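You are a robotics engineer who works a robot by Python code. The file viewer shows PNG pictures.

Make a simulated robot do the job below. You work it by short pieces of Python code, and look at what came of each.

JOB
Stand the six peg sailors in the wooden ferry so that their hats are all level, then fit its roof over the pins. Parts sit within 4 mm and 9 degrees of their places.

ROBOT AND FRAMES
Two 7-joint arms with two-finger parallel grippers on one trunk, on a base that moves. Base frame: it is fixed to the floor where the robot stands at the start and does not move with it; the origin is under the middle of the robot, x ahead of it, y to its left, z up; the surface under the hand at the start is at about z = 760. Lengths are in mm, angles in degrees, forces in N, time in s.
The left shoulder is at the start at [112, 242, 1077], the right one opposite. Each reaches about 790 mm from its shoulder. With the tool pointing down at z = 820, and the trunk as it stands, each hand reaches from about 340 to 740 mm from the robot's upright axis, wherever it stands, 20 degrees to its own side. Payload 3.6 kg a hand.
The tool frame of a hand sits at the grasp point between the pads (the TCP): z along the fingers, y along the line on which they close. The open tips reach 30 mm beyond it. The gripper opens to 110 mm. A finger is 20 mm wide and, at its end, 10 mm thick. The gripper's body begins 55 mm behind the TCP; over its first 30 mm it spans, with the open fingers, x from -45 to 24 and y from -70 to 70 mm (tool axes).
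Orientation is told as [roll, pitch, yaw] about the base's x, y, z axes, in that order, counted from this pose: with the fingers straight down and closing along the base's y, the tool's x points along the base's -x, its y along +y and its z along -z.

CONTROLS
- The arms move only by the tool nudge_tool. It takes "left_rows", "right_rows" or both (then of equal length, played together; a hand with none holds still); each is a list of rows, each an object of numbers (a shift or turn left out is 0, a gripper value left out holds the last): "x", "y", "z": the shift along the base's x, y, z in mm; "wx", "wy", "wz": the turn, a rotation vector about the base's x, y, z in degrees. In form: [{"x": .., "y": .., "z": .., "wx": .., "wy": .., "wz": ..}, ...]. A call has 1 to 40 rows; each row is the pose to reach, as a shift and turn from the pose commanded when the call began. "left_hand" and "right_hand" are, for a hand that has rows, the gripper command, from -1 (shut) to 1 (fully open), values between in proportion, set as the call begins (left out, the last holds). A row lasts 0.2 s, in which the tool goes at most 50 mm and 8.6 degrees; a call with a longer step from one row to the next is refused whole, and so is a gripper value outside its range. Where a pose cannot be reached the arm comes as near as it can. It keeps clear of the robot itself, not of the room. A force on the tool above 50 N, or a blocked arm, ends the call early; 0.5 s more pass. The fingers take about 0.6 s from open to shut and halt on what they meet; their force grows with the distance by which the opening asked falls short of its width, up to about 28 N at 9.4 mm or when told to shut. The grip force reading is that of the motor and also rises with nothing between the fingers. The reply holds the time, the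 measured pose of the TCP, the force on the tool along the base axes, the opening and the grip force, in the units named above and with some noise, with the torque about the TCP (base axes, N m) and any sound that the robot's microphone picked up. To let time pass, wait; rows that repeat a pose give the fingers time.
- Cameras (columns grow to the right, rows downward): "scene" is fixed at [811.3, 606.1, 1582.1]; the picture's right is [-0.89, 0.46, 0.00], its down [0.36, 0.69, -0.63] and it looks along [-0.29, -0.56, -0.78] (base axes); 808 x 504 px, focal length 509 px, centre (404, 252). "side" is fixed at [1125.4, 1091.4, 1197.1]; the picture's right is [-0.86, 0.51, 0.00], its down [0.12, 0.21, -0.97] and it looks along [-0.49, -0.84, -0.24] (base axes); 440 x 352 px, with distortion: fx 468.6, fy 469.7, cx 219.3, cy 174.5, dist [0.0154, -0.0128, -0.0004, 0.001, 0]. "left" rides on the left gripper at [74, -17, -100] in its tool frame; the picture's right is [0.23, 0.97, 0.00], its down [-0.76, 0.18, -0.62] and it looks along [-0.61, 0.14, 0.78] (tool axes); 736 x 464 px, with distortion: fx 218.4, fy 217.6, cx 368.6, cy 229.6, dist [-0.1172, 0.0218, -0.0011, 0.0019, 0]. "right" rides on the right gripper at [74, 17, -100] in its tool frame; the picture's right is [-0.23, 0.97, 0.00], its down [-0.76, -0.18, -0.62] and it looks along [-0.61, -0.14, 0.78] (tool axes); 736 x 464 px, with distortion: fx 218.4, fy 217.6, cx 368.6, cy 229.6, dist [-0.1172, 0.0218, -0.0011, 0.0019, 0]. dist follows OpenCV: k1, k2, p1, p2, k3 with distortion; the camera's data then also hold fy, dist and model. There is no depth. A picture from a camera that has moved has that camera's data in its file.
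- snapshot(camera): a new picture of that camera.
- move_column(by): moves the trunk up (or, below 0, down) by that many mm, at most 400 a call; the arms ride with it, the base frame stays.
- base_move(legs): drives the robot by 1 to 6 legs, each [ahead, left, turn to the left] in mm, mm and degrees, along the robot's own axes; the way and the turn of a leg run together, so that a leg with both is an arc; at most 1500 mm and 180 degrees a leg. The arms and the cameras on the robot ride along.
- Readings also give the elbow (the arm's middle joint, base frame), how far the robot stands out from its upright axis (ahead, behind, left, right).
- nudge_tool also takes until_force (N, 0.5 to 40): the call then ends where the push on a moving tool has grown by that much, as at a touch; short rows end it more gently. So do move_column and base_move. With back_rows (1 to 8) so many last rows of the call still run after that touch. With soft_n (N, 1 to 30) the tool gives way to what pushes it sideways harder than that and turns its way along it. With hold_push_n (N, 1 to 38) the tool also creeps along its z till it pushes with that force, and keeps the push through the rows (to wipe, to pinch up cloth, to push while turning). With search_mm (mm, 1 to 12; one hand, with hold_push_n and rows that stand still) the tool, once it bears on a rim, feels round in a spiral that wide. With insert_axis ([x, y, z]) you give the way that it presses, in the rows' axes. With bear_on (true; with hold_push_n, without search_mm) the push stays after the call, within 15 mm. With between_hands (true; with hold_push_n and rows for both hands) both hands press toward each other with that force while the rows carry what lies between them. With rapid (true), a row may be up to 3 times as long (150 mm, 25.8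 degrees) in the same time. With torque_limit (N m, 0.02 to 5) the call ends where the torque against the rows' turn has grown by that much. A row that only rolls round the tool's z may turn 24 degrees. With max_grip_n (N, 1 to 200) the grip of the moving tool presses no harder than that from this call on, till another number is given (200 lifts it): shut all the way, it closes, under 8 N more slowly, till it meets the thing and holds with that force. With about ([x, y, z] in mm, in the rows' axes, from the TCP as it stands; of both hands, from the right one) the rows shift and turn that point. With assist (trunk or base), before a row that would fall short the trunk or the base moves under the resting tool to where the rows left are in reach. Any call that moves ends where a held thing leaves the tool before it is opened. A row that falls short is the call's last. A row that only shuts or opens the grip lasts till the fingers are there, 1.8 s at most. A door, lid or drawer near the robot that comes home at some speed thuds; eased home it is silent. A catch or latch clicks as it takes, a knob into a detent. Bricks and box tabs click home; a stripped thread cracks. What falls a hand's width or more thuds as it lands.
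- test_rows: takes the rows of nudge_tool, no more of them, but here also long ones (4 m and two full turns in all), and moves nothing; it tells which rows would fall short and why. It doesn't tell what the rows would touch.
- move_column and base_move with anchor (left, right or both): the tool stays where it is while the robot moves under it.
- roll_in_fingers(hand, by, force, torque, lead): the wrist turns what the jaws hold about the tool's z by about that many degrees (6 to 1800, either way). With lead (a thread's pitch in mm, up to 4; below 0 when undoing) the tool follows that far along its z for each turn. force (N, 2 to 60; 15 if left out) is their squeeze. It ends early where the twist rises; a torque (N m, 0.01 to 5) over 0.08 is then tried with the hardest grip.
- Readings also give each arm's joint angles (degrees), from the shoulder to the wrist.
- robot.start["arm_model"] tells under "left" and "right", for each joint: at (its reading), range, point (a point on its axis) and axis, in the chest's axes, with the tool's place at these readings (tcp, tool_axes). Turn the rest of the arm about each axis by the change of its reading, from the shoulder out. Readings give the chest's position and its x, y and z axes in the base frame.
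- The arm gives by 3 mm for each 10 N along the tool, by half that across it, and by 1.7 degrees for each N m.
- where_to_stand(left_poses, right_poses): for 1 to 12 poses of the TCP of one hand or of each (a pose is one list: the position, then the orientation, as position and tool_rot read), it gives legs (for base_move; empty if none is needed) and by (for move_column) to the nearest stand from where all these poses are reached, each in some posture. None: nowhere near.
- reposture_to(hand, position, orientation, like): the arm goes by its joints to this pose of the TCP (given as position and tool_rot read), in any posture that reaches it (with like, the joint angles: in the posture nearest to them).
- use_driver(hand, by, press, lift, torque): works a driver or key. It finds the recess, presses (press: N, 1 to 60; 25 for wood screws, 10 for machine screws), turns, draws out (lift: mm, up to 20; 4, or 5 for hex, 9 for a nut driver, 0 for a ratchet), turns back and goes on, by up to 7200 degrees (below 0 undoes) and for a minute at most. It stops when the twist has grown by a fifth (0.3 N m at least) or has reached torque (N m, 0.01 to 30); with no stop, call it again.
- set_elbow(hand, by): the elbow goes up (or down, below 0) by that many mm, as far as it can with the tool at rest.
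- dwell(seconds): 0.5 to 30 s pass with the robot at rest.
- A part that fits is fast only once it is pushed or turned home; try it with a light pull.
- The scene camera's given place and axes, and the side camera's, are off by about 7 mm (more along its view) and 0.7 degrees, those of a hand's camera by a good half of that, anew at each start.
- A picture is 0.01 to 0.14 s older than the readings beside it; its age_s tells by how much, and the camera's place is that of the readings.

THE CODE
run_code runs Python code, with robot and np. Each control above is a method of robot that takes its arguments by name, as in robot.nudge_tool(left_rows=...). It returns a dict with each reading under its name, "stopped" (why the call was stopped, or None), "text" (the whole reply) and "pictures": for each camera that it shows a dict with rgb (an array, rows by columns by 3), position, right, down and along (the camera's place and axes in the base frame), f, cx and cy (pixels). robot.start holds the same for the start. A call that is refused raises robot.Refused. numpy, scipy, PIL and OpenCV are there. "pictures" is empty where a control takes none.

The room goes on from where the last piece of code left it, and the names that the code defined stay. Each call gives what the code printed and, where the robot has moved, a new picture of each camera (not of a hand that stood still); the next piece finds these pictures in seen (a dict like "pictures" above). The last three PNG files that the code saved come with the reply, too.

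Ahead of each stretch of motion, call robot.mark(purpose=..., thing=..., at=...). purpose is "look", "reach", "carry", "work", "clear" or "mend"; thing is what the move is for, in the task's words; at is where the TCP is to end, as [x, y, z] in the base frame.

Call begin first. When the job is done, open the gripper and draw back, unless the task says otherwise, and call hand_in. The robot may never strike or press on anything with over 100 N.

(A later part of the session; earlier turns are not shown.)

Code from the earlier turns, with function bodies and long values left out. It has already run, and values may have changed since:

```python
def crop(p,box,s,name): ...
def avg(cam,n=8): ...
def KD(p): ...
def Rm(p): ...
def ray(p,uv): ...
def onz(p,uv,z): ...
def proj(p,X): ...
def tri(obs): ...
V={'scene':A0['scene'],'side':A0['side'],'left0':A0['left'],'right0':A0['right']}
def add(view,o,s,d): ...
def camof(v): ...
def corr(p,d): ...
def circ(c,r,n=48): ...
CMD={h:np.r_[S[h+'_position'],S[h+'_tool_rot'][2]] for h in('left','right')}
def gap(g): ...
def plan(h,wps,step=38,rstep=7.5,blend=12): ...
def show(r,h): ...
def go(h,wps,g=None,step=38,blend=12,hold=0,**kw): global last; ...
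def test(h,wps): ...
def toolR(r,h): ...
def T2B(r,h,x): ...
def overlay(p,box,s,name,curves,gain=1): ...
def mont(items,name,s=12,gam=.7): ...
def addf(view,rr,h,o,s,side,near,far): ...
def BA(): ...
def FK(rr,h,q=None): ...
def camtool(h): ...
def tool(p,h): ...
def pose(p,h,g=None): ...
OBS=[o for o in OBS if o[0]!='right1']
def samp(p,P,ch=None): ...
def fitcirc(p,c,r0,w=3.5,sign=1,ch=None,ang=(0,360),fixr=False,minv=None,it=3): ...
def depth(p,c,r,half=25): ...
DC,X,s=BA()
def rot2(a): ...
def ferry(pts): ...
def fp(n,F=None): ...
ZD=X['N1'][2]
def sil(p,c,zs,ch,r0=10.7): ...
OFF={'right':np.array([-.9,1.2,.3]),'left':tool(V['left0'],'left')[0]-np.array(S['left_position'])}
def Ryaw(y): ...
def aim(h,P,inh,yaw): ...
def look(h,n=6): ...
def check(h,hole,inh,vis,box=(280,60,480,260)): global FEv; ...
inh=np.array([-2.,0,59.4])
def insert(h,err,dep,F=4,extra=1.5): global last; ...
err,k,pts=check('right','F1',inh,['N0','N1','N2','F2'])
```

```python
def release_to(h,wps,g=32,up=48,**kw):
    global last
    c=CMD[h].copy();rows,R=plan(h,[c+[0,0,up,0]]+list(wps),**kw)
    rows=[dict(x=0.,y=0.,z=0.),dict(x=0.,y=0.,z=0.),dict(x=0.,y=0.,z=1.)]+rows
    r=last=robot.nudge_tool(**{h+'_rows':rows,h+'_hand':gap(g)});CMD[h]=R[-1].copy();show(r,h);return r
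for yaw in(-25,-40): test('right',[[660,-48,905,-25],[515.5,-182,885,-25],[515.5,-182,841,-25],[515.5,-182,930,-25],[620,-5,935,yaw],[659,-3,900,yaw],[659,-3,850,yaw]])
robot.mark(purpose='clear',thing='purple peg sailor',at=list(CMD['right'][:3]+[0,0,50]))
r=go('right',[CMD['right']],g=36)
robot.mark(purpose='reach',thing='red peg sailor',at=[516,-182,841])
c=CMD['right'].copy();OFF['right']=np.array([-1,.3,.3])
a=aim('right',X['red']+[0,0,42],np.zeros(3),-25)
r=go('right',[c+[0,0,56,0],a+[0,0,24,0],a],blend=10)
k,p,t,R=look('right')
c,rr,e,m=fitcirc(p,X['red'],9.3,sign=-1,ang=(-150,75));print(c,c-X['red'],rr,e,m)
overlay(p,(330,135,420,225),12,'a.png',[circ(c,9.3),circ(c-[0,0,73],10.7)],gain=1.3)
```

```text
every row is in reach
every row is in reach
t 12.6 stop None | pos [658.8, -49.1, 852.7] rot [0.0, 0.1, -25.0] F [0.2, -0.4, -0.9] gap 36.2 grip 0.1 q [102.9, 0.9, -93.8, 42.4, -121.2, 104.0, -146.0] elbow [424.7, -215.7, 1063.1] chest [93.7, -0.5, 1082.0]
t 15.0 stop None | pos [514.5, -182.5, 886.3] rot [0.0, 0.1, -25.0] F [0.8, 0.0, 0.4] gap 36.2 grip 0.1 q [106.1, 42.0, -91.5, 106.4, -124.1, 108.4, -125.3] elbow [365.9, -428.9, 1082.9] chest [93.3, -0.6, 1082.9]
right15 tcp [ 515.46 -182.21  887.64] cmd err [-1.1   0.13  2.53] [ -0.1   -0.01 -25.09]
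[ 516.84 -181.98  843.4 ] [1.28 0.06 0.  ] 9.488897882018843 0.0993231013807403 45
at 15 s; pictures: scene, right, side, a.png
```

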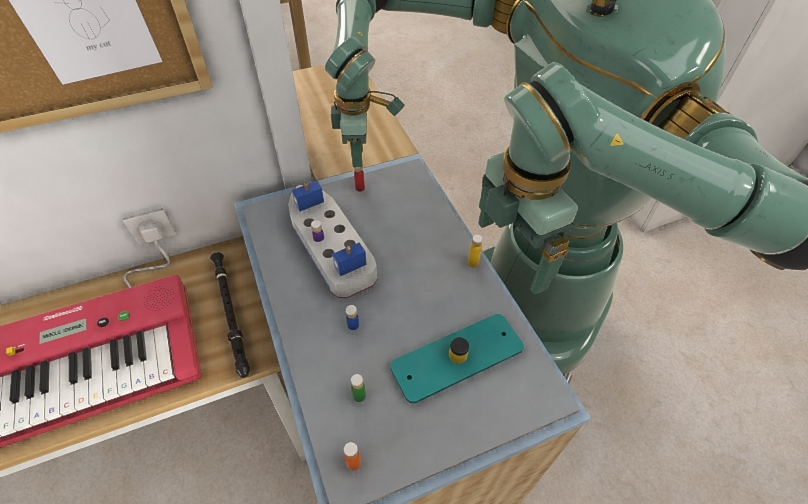

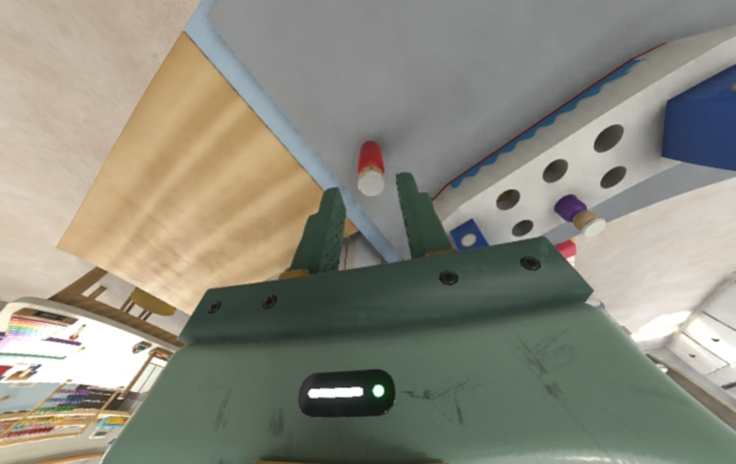

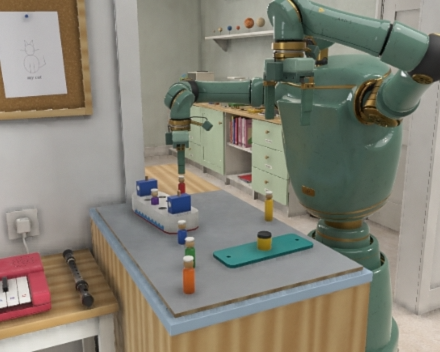

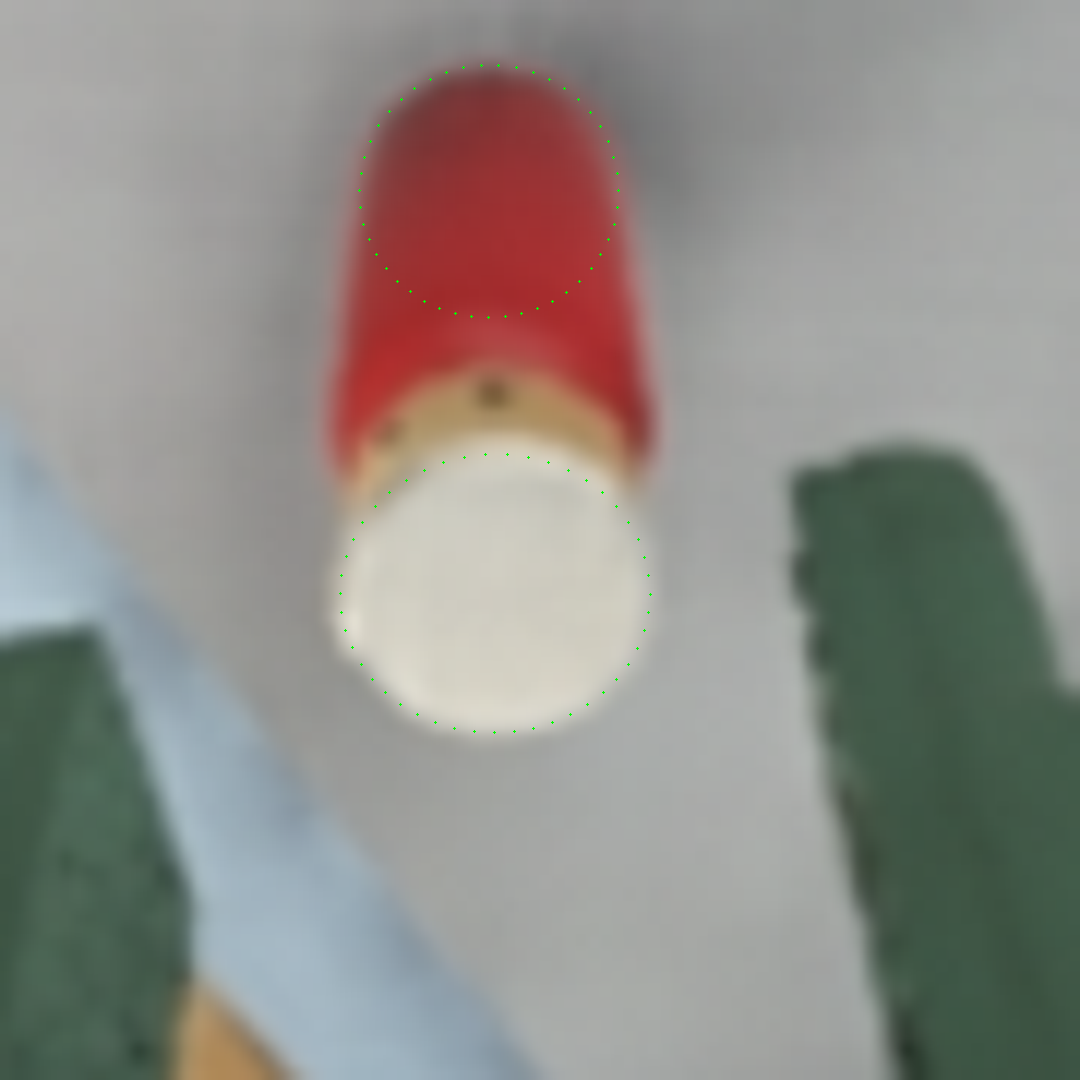

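```python
d=c-t;a=CMD['right']+[d[0]*.85,d[1],0,0];a[2]=839.6
r=go('right',[a],step=25)
k1,p,t1,R=look('right',2)
r=go('right',[a],g=0)
k2,p,t2,R=look('right',4)
zt=np.mean([t1[2],t2[2],r['right_position'][2]]);hz=X['red'][2]-zt
c,rr,e,m=fitcirc(p,np.r_[t2[:2],t2[2]+hz],9.45,sign=1,ang=(-90,10),fixr=True);print('hat in tool',R.T@(c-t2),e,m)
assert 19<r['right_finger_gap']<22.5
inh=np.array([0,0,75-hz])
robot.mark(purpose='carry',thing='red peg sailor',at=[*fp('F2')[:2],851])
b=aim('right',fp('F2')+[0,0,4],inh,-38)
r=go('right',[a+[0,0,60,0],[595,-55,920,-33],b+[-8,-3,18,0],b],blend=12)
err,k,pts=check('right','F2',inh,['N0','N1','N2'])
p=corr(V[k],DC['right']);t,R=tool(V[k],'right')
overlay(p,(335,150,410,245),12,'b.png',[circ(t+R@(inh-[0,0,75]),9.45),circ(t+R@(inh-[0,0,2]),10.7)],gain=1.3)
```

```text
t 16.0 stop None | pos [516.5, -182.0, 840.8] rot [-0.1, 0.1, -25.0] F [-0.2, -0.7, 0.2] gap 36.2 grip 0.1 q [100.8, 41.4, -93.0, 105.1, -126.6, 103.2, -123.2] elbow [362.3, -424.8, 1055.5] chest [93.3, -0.6, 1082.8]
right16 tcp [ 517.56 -182.02  839.96] cmd err [-0.17  0.1   0.36] [ -0.29   0.1  -25.07]
t 16.7 stop None | pos [516.3, -182.0, 841.3] rot [-0.2, 0.1, -25.1] F [0.1, 0.4, 1.0] gap 20.4 grip 28.0 q [100.8, 41.5, -93.0, 105.1, -126.5, 103.1, -123.2] elbow [362.6, -425.8, 1057.7] chest [93.1, -0.5, 1082.9]
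right17 tcp [ 517.34 -182.02  840.41] cmd err [-0.39  0.09  0.81] [ -0.19   0.11 -25.04]
hat in tool [ 1.79  0.17 -2.84] 0.09763435588290026 18
t 19.4 stop None | pos [657.8, -2.1, 890.9] rot [-0.1, 0.1, -38.2] F [-0.5, 0.1, -0.8] gap 20.4 grip 28.1 q [106.7, -9.4, -93.6, 29.4, -120.7, 108.9, -138.0] elbow [414.3, -162.3, 1079.5] chest [95.8, -0.7, 1080.2]
right18 tcp [659.05  -3.95 891.22] cmd err [-0.91 -0.45  0.74] [ -0.09   0.09 -38.24]
N0 [0.13 0.3 ] 11.34 0.1 72 (np.float64(15.0), np.float64(0.035))
N1 [0.16 0.31] 11.44 0.1 72 (np.float64(38.0), np.float64(0.019))
N2 [0.16 0.24] 11.41 0.05 72 (np.float64(24.75), np.float64(0.031))
foot [658.89  -3.97 819.06] to hole [ 0.22  1.06 -4.44]
at 19 s; pictures: scene, right, side, a.png, b.png
```

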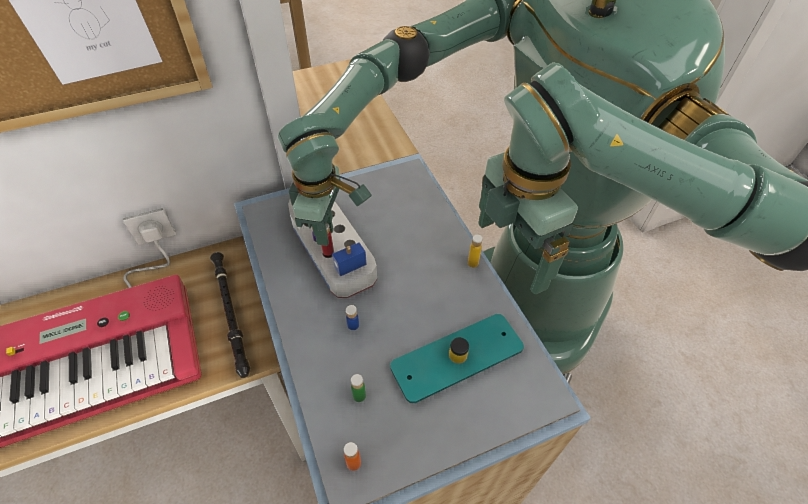

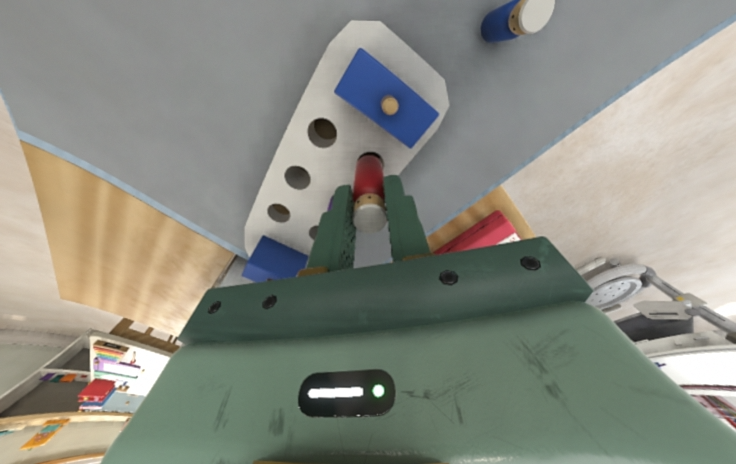

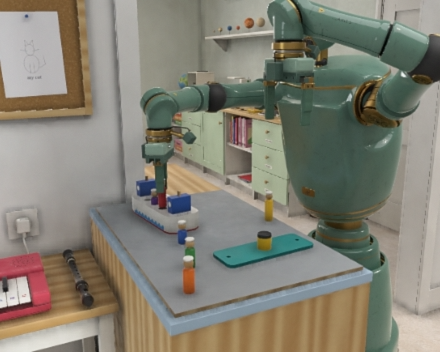

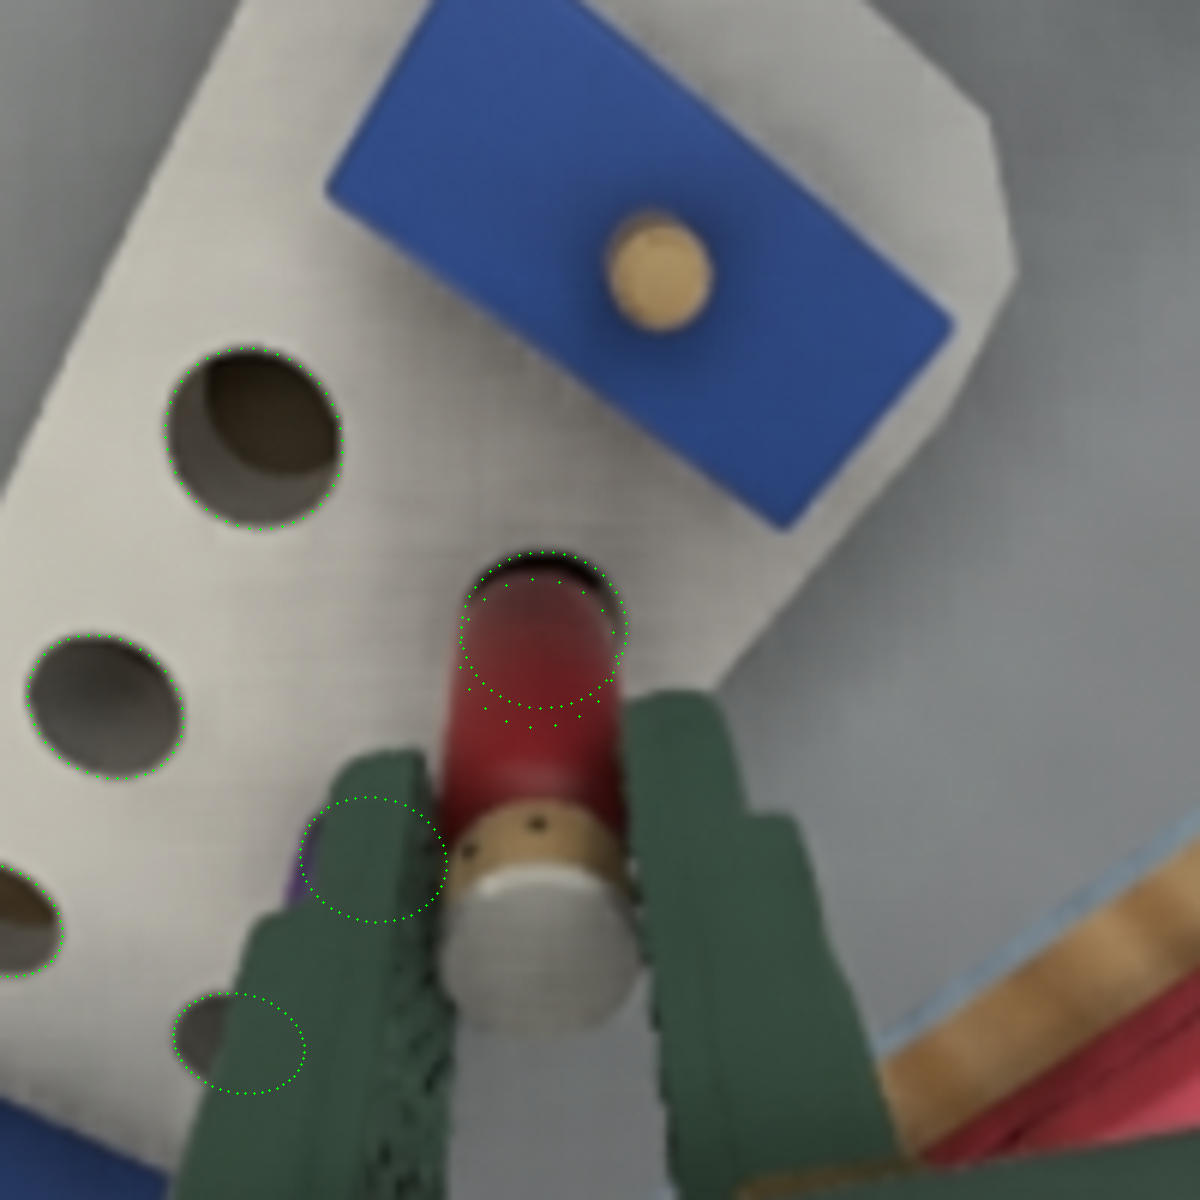

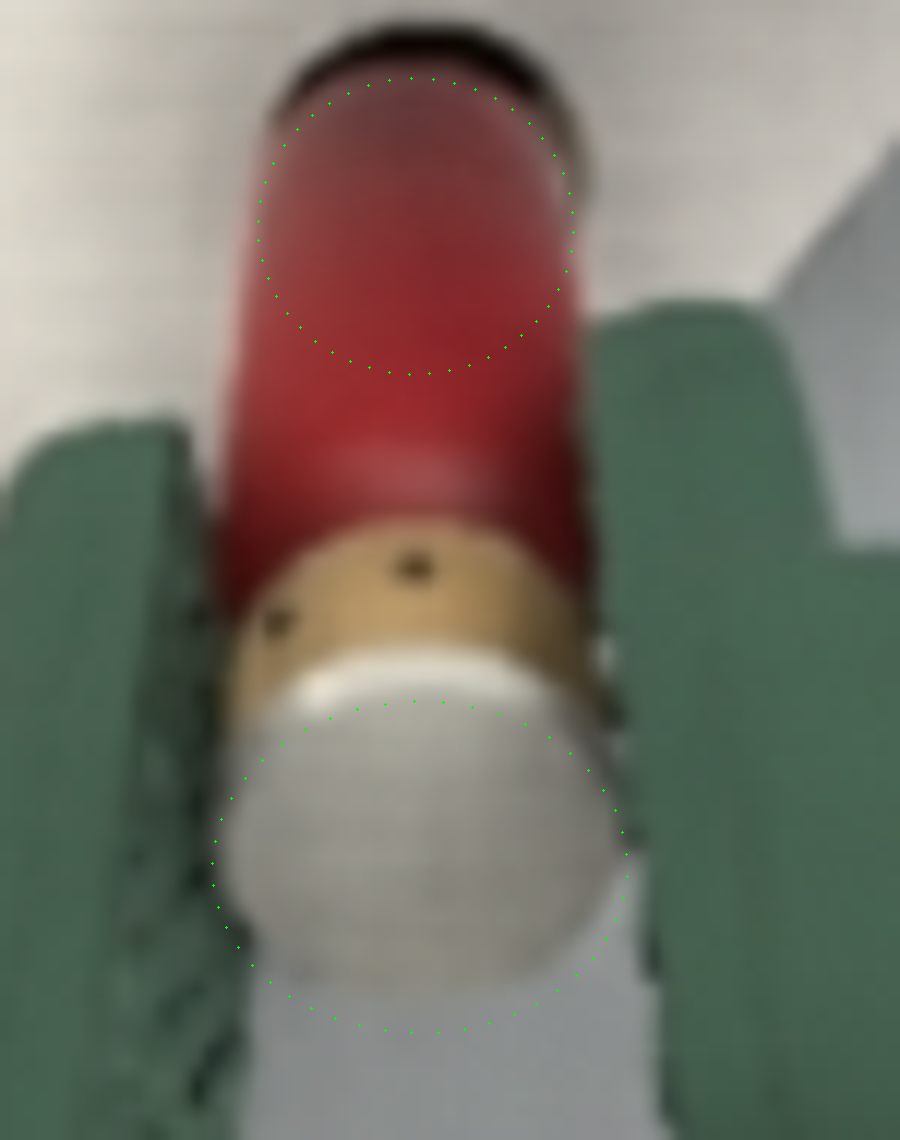

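```python
for n,c in pts.items(): OBS.append((k,n,proj(corr(V[k],DC['right']),c)[0]))
add(k,(280,60),6,dict(pin1=(661,280)))
r=insert('right',np.array([.45,.85,-4.4]),35,F=7,extra=1.5)
```

```text
t 22.4 stop None | pos [658.3, -2.2, 852.8] rot [0.0, 0.1, -38.2] F [-0.6, -1.0, 5.9] gap 20.4 grip 27.9 q [102.5, -10.9, -93.9, 26.5, -120.7, 104.3, -137.2] elbow [411.1, -155.2, 1059.4] chest [92.7, 0.7, 1079.9]
right19 tcp [659.64  -3.66 852.91] cmd err [-0.77 -1.01  3.34] [ -0.04   0.   -38.24]
foot depth 33.86123482782136
at 22 s; pictures: scene, right, side, a.png
```

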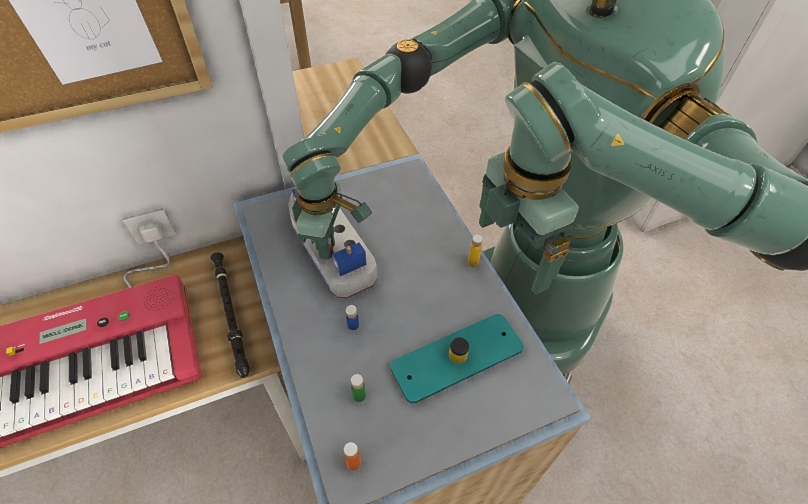

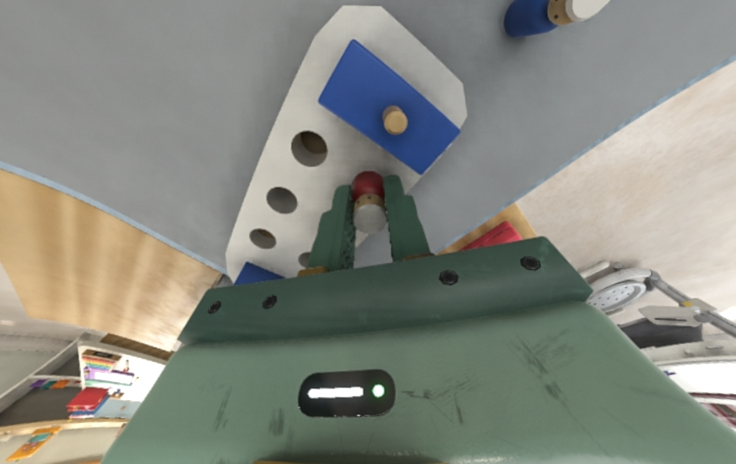

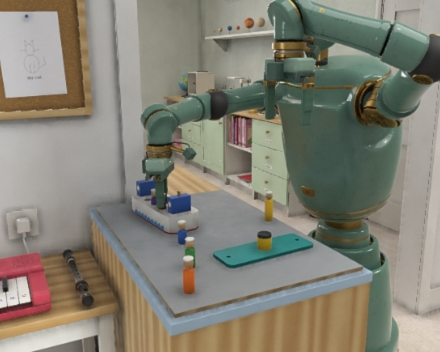

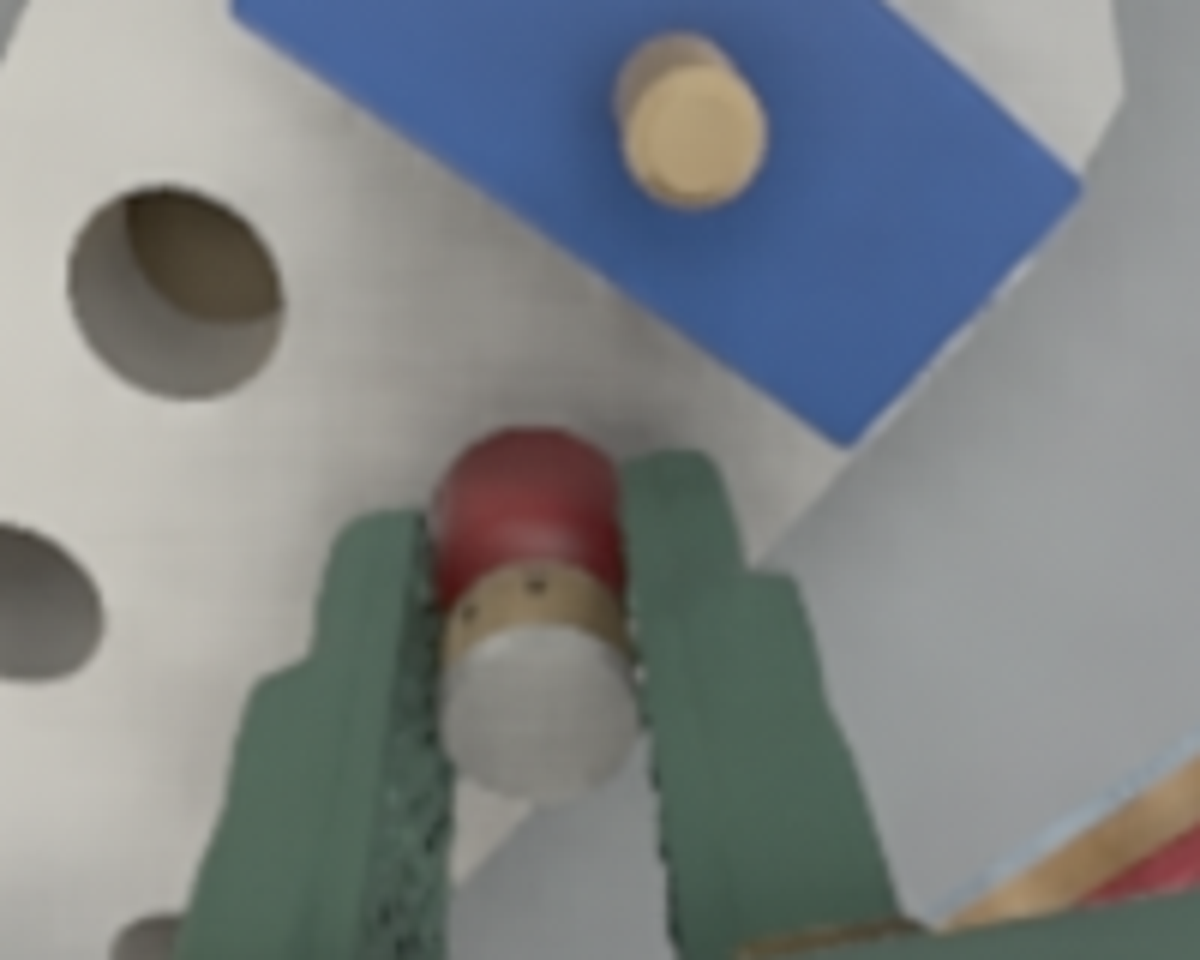

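```python
y=X['yellow']
for yaw in(0,20,45):
    print(yaw);test('left',[[*y[:2],890,yaw],[*y[:2],845,yaw],[*y[:2],915,yaw],[*fp('N1')[:2],915,yaw],[*fp('N1')[:2],850,yaw]])
for yaw in(-38,0):
    print('R',yaw);test('right',[CMD['right']+[0,0,60,0],[*y[:2],890,yaw],[*y[:2],845,yaw],[*y[:2],915,yaw],[*fp('N1')[:2],915,-38],[*fp('N1')[:2],850,-38]])
ps=[[*X[n][:2],X[n][2]-3,0,0,0] for n in('blue','green','orange')]+[[*fp(n)[:2],z,0,0,0] for n in('N0','F0') for z in(850,930)]+[[532,279,810,0,0,45],[639,-50,900,0,0,-45]]
print(robot.where_to_stand(left_poses=ps)['text'])
print(last['text'])
crop(V['right0'],(200,0,600,140),3,'a.png')
```

```text
0
left hand would fall short: row 4, 5 (row 4: the arm would meet the other arm; short by 103.0 mm and 0.0 degrees; no clear posture reaches the last pose from here; it does with the base 71.0 mm ahead and -71.0 to the left; it does with the tool turned by [-21.0, -21.0, 0.0] degrees about the base axes; with assist the robot looks for a place from which the rows are in reach)
20
left hand would fall short: row 4, 5 (row 4: the arm would meet the other arm; short by 105.0 mm and 0.0 degrees; no clear posture reaches the last pose from here; it does with the base 71.0 mm ahead and 71.0 to the left and the trunk moved by -150.0; with assist the robot looks for a place from which the rows are in reach)
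45
left hand would fall short: row 4, 5 (row 4: the arm would meet the other arm; short by 103.0 mm and 0.0 degrees; the last pose is in reach with the trunk moved by -150.0 mm; with assist the robot looks for a place from which the rows are in reach)
R -38
every row is in reach
R 0
every row is in reach
legs: [[75.0, 0.0, 0.0], [0.0, 0.0, -15.0]]
by: -100.0
time_s: 22.4
left_position: [495.4, 302.2, 1094.6]
left_tool_rot: [0.0, 0.0, 0.1]
left_ft_force: [0.3, 0.1, 0.4]
left_moment: [0.01, 0.01, 0.03]
left_finger_gap: 110.0
left_grip_force: 0.1
left_joint angles: [140.4, 54.0, -99.3, 97.5, 164.1, -135.5, 96.0]
left_elbow: [282.2, 477.2, 1189.9]
right_position: [658.3, -2.2, 852.8]
right_tool_rot: [0.0, 0.1, -38.2]
right_ft_force: [-0.6, -1.0, 5.9]
right_moment: [-0.09, -0.01, -0.03]
right_finger_gap: 20.4
right_grip_force: 27.9
right_joint angles: [102.5, -10.9, -93.9, 26.5, -120.7, 104.3, -137.2]
right_elbow: [411.1, -155.2, 1059.4]
right joints allow a turn about the tool's z of: [310.0, -30.0]
trunk travel left (down, up): [-195.0, 569.0]
robot x, y, heading: [3.7, -1.2, -0.3]
stands out: [713.0, 270.0, 547.0, 304.0]
chest position: [92.7, 0.7, 1079.9]
chest axes: [[0.9659, 0.0, -0.259], [0.0, 1.0, -0.0002], [0.259, 0.0002, 0.9659]]
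at 22 s; pictures: scene, side, a.png
```

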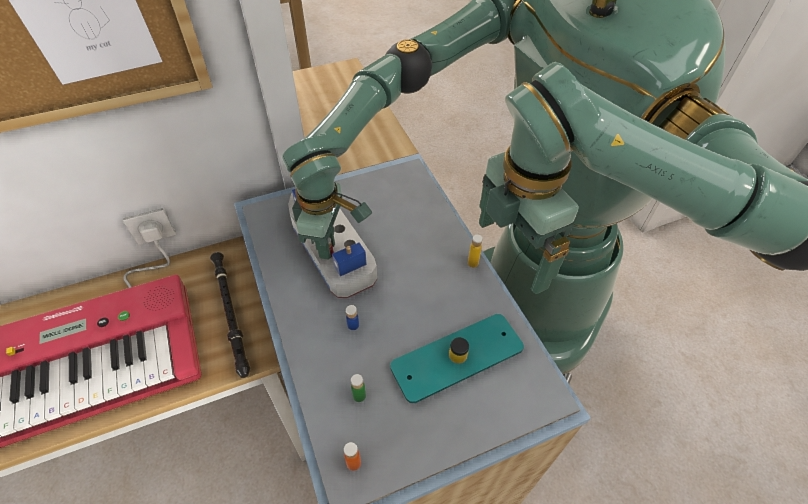

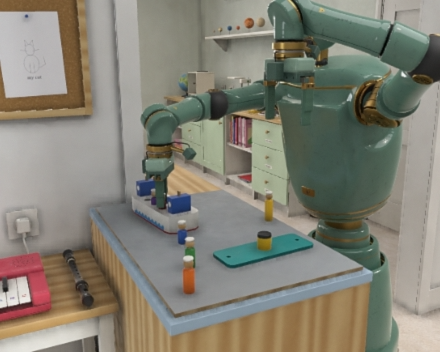

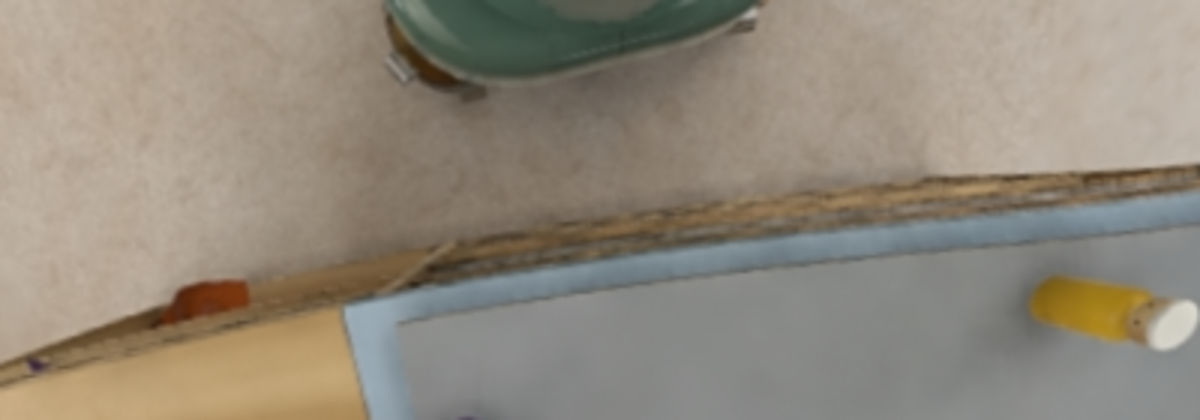

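```python
robot.mark(purpose='clear',thing='red peg sailor',at=list(CMD['right'][:3]+[0,0,60]))
r=go('right',[CMD['right']+[0,0,1.5,0]],g=33)
robot.mark(purpose='reach',thing='yellow peg sailor',at=[*X['yellow'][:2],845])
c=CMD['right'].copy();OFF['right']=np.array([-.8,-.2,.7])
a=aim('right',X['yellow']+[0,0,42],np.zeros(3),-25)
r=go('right',[c+[0,0,64,0],a+[0,0,26,0],a],blend=10)
k,p,t,R=look('right')
c,rr,e,m=fitcirc(p,X['yellow'],9.3,sign=-1,ang=(-150,75));print(c,c-X['yellow'],rr,e,m)
overlay(p,(330,135,420,225),12,'a.png',[circ(c,9.45),circ(c-[0,0,78],10.9)],gain=1.3)
```

```text
t 23.2 stop None | pos [658.6, -2.2, 850.2] rot [-0.1, 0.0, -38.2] F [-0.1, -0.2, -0.2] gap 33.5 grip 0.1 q [102.5, -10.6, -93.9, 27.2, -120.8, 104.2, -136.6] elbow [414.7, -153.4, 1062.1] chest [93.3, 0.0, 1080.7]
t 26.2 stop None | pos [400.6, 116.8, 890.7] rot [0.0, 0.0, -25.1] F [-0.3, -0.2, -0.2] gap 33.5 grip 0.0 q [104.0, -7.4, -88.0, 92.1, -127.6, 112.4, -92.2] elbow [418.1, -170.5, 1073.0] chest [93.1, 0.0, 1080.9]
right20 tcp [400.13 115.37 890.66] cmd err [-0.26 -0.    2.05] [ -0.03   0.12 -25.2 ]
[399.15 114.65 847.31] [-0.43 -0.52  0.  ] 9.62745153845932 0.18372246224171462 45
at 26 s; pictures: scene, right, side, a.png
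```

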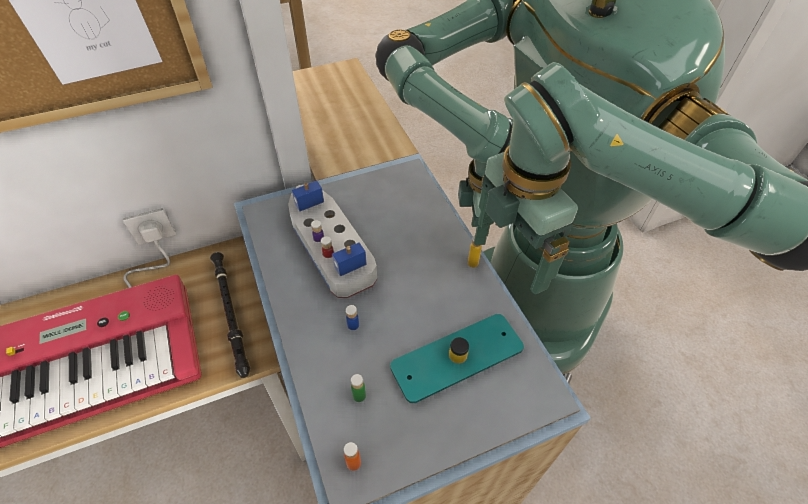

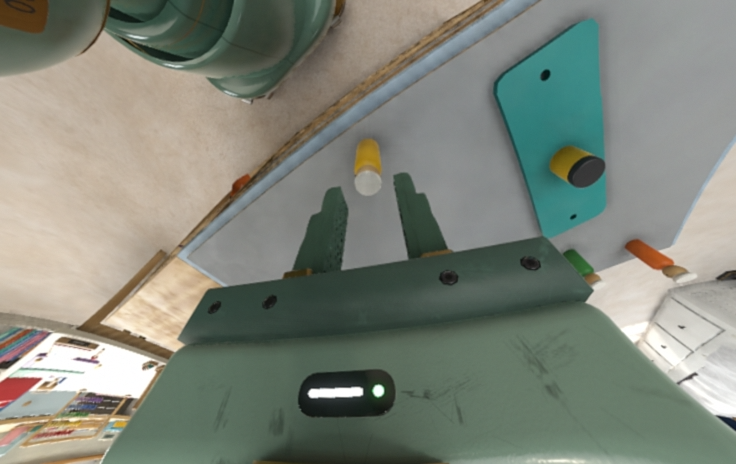

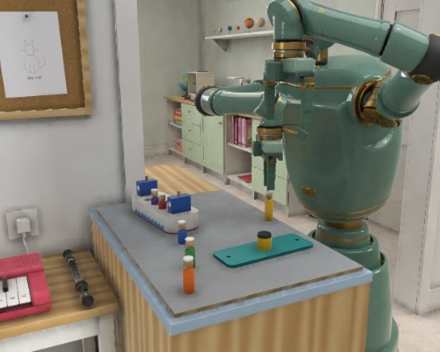

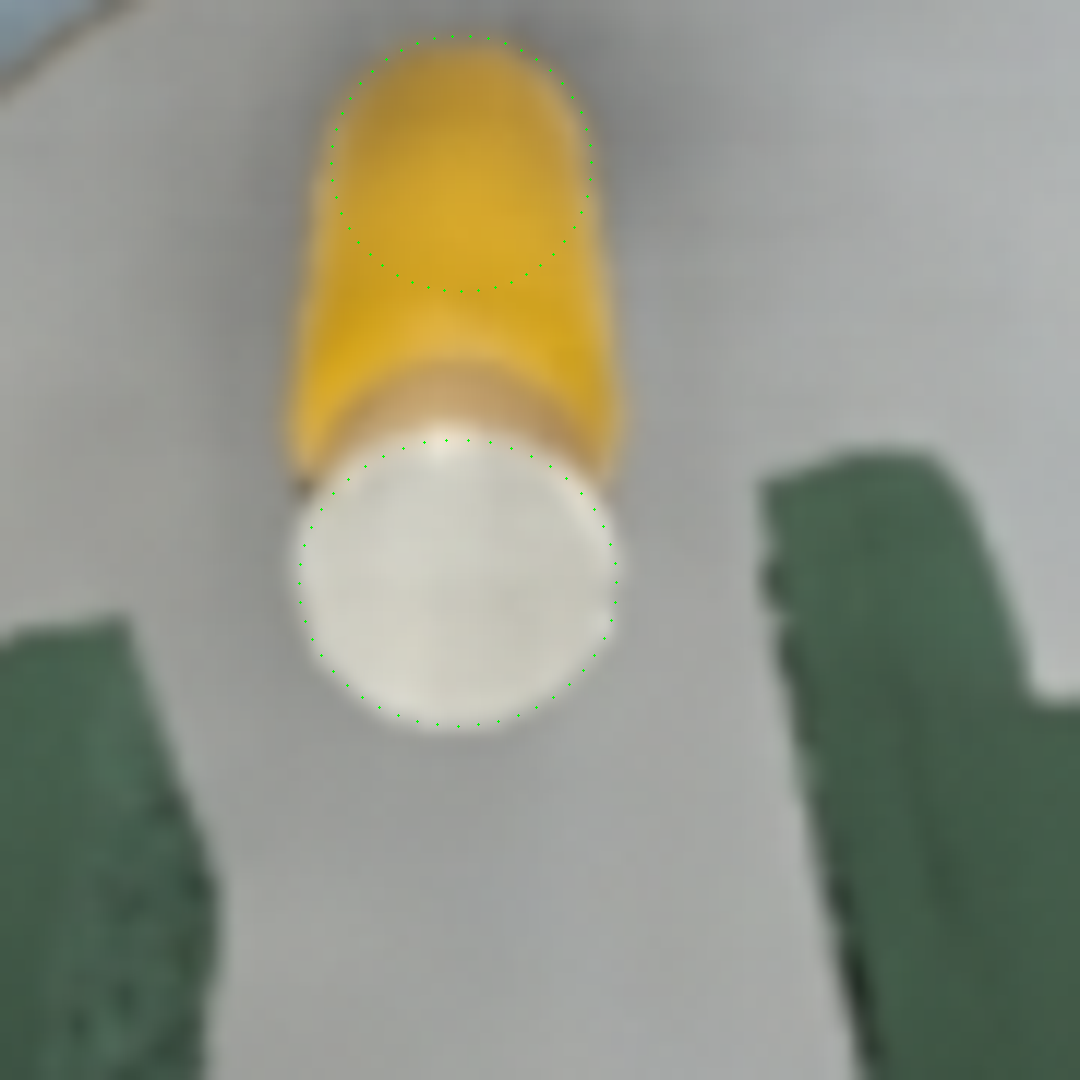

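```python
d=c-t;a=CMD['right']+[d[0]-.2,d[1],0,0];a[2]=844
r=go('right',[a],step=25)
k1,p,t1,R=look('right',2)
r=go('right',[a],g=0)
k2,p,t2,R=look('right',4)
zt=np.mean([t1[2],t2[2],r['right_position'][2]]);hz=847.6-zt
c,rr,e,m=fitcirc(p,np.r_[t2[:2],t2[2]+hz],9.45,sign=1,ang=(-90,10),fixr=True);print('hat in tool',R.T@(c-t2),e,m)
assert 19<r['right_finger_gap']<22.5
inh=np.array([0,0,80-hz])
robot.mark(purpose='carry',thing='yellow peg sailor',at=[*fp('N1')[:2],851])
b=aim('right',fp('N1')+[0,0,4],inh,-38)
r=go('right',[a+[0,0,40,0],[540,5,922,-34],b+[-6,4,18,0],b],blend=12)
err,k,pts=check('right','N1',inh,['N0','N2'])
p=corr(V[k],DC['right']);t,R=tool(V[k],'right')
overlay(p,(335,140,410,245),11,'b.png',[circ(t+R@(inh-[0,0,80]),9.45),circ(t+R@(inh-[0,0,2]),10.9)],gain=1.3)
```

```text
t 27.5 stop None | pos [398.0, 114.0, 844.8] rot [0.1, 0.0, -25.1] F [-0.6, 0.0, -0.2] gap 33.5 grip 0.0 q [99.3, -7.1, -92.0, 92.5, -130.2, 107.9, -89.7] elbow [417.5, -176.0, 1042.1] chest [93.1, 0.1, 1080.9]
right21 tcp [398.5  114.64 845.13] cmd err [-0.71 -0.02  1.13] [  0.09   0.11 -25.12]
t 28.0 stop None | pos [398.1, 114.9, 845.5] rot [0.1, 0.0, -25.1] F [-1.1, 0.4, -0.6] gap 20.4 grip 27.6 q [99.3, -7.1, -91.9, 92.3, -130.1, 107.9, -89.8] elbow [417.5, -176.0, 1042.1] chest [93.1, 0.0, 1080.9]
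right22 tcp [399.28 115.11 844.45] cmd err [0.07 0.45 0.45] [  0.13   0.01 -25.24]
hat in tool [-0.74 -0.52 -2.57] 0.08181602961054857 17
t 30.6 stop None | pos [615.6, -49.8, 893.6] rot [-0.2, 0.1, -37.6] F [-0.3, 0.8, -0.8] gap 20.4 grip 27.9 q [107.4, 10.1, -92.6, 64.7, -121.8, 108.6, -122.6] elbow [423.6, -267.3, 1089.5] chest [94.0, -1.1, 1080.9]
right23 tcp [615.93 -51.26 894.64] cmd err [-0.62  0.37 -0.71] [ -0.22  -0.06 -37.74]
N0 [1.54 1.12] 13.22 0.18 45 (np.float64(37.25), np.float64(0.002))
N2 [-0.44  0.01] 11.4 0.09 72 (np.float64(25.0), np.float64(0.024))
foot [615.81 -51.54 817.21] to hole [-0.5  -0.28 -2.6 ]
at 31 s; pictures: scene, right, side, a.png, b.png
```

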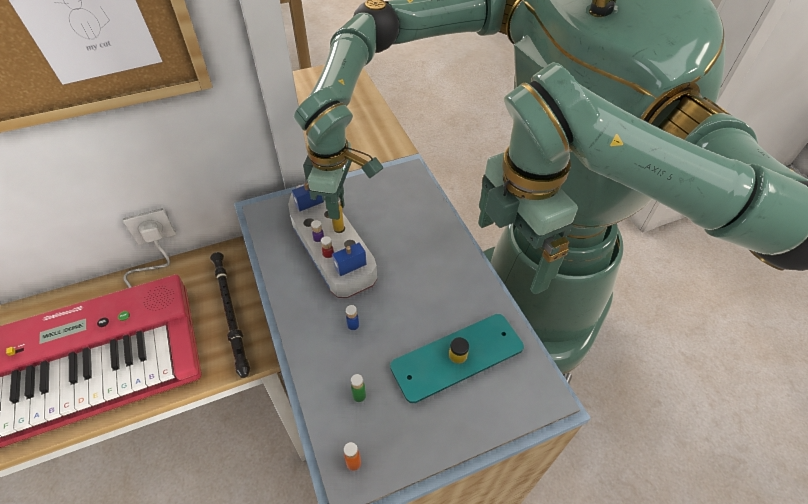

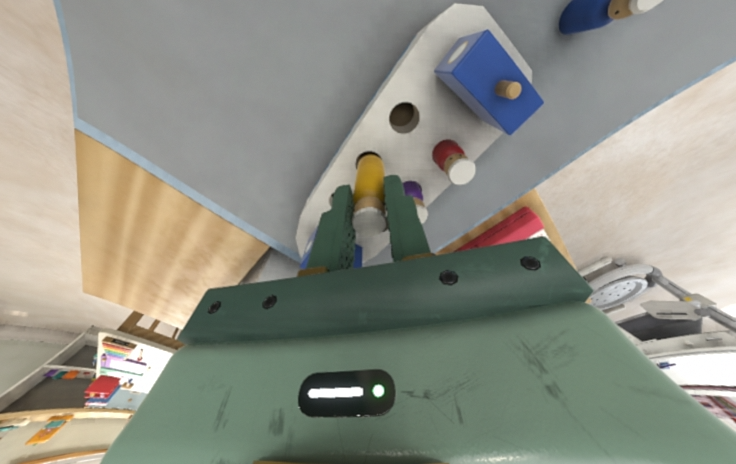

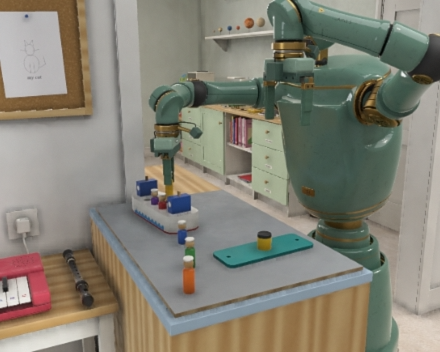

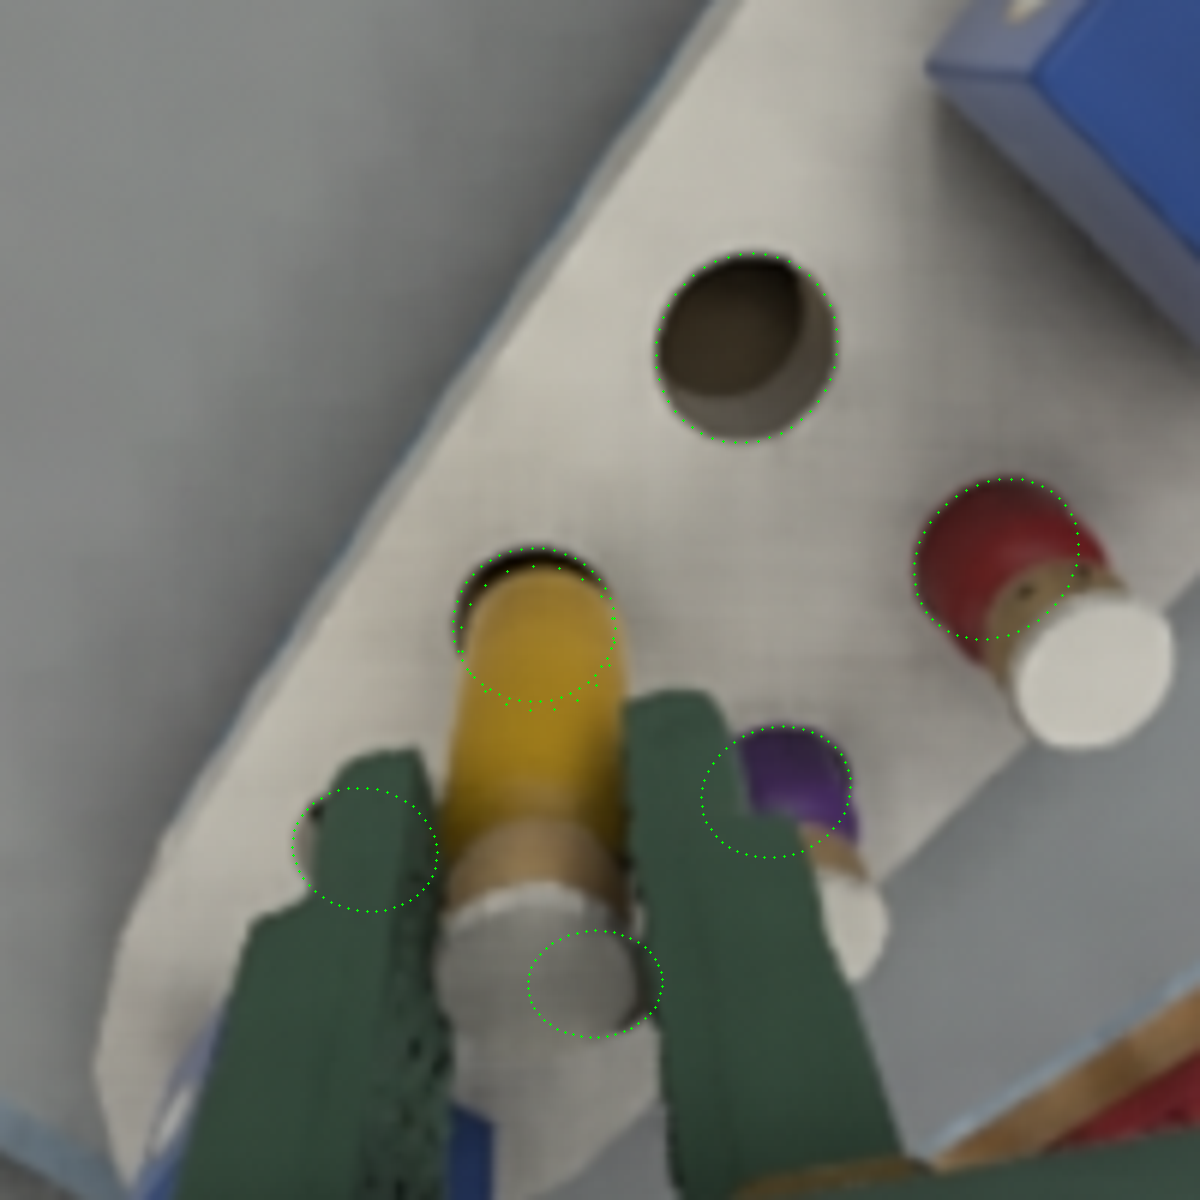

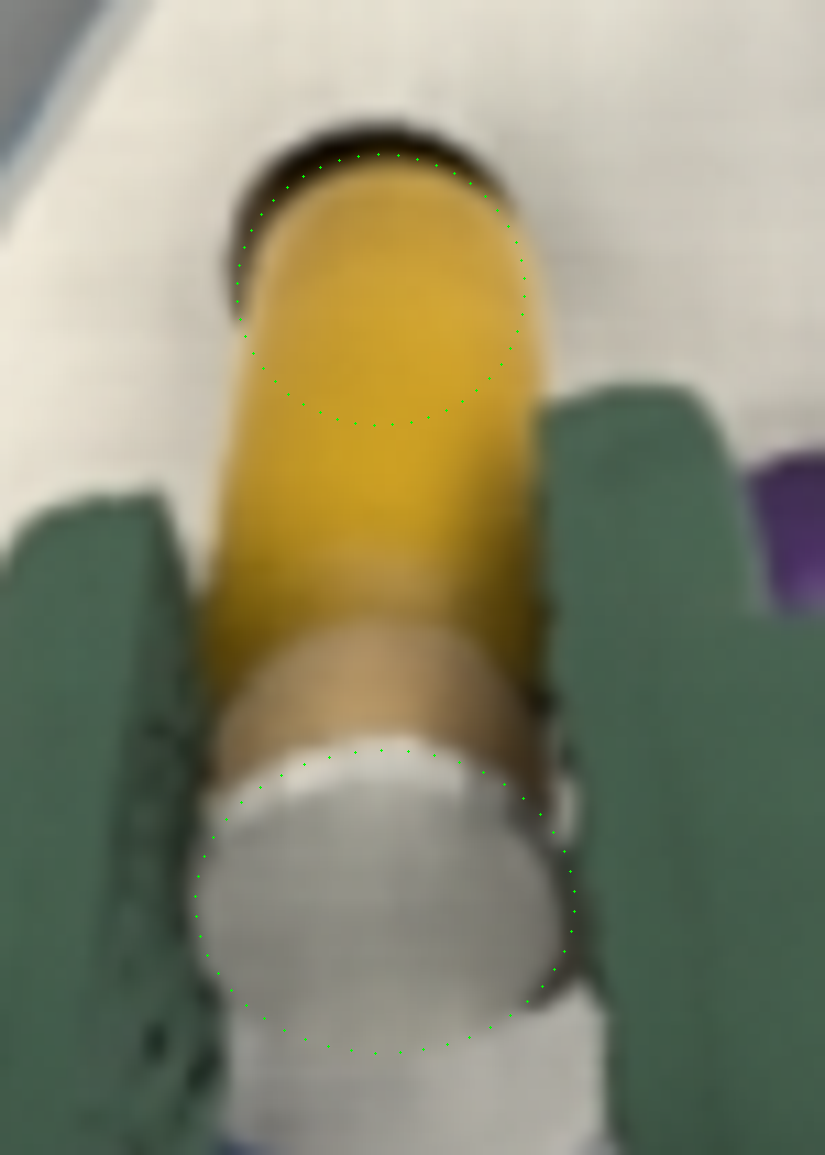

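```python
def insert(h,err,dep,F=7,extra=1.,end=None):
    global last
    D=-err[2]+dep+extra;e0=np.array(err[:2],float);e1=e0 if end is None else np.array(end,float)
    zs=[-.5,-1.5]+list(-np.arange(4,D-4,4.8))+[-D+3,-D+1.2,-D]
    rows=[]
    for z in zs:
        e=e0+(e1-e0)*np.clip((-z+err[2]-4)/(dep-4),0,1);rows.append(dict(x=float(e[0]),y=float(e[1]),z=float(z)))
    r=last=robot.nudge_tool(**{h+'_rows':rows},until_force=F);show(r,h)
    c0=CMD[h].copy();CMD[h]=c0+[e1[0],e1[1],-D,0]
    k,p,t,R=look(h)
    if r['stopped']:
        z=t[2]-OFF[h][2]-c0[2];e=e0+(e1-e0)*np.clip((-z+err[2]-4)/(dep-4),0,1);CMD[h]=c0+[e[0],e[1],z,0]
    print('foot depth',ZD-(t+R@inh)[2]);mont([(V[k],(270,100,470,260))],'a.png',s=6)
    return r
r=insert('right',np.array([-1.45,-.45,-2.8]),40,end=[-.8,-.15])
```

```text
t 33.6 stop None | pos [615.2, -52.0, 853.1] rot [0.0, 0.1, -38.0] F [-0.2, 1.6, -0.1] gap 20.4 grip 28.0 q [102.2, 10.3, -91.7, 64.8, -124.6, 105.2, -120.6] elbow [425.5, -268.2, 1059.9] chest [94.0, -1.0, 1080.7]
right24 tcp [615.94 -53.12 852.62] cmd err [ 0.19 -1.35  1.08] [ -0.03   0.07 -38.05]
foot depth 39.422687583255765
at 34 s; pictures: scene, right, side, a.png
```

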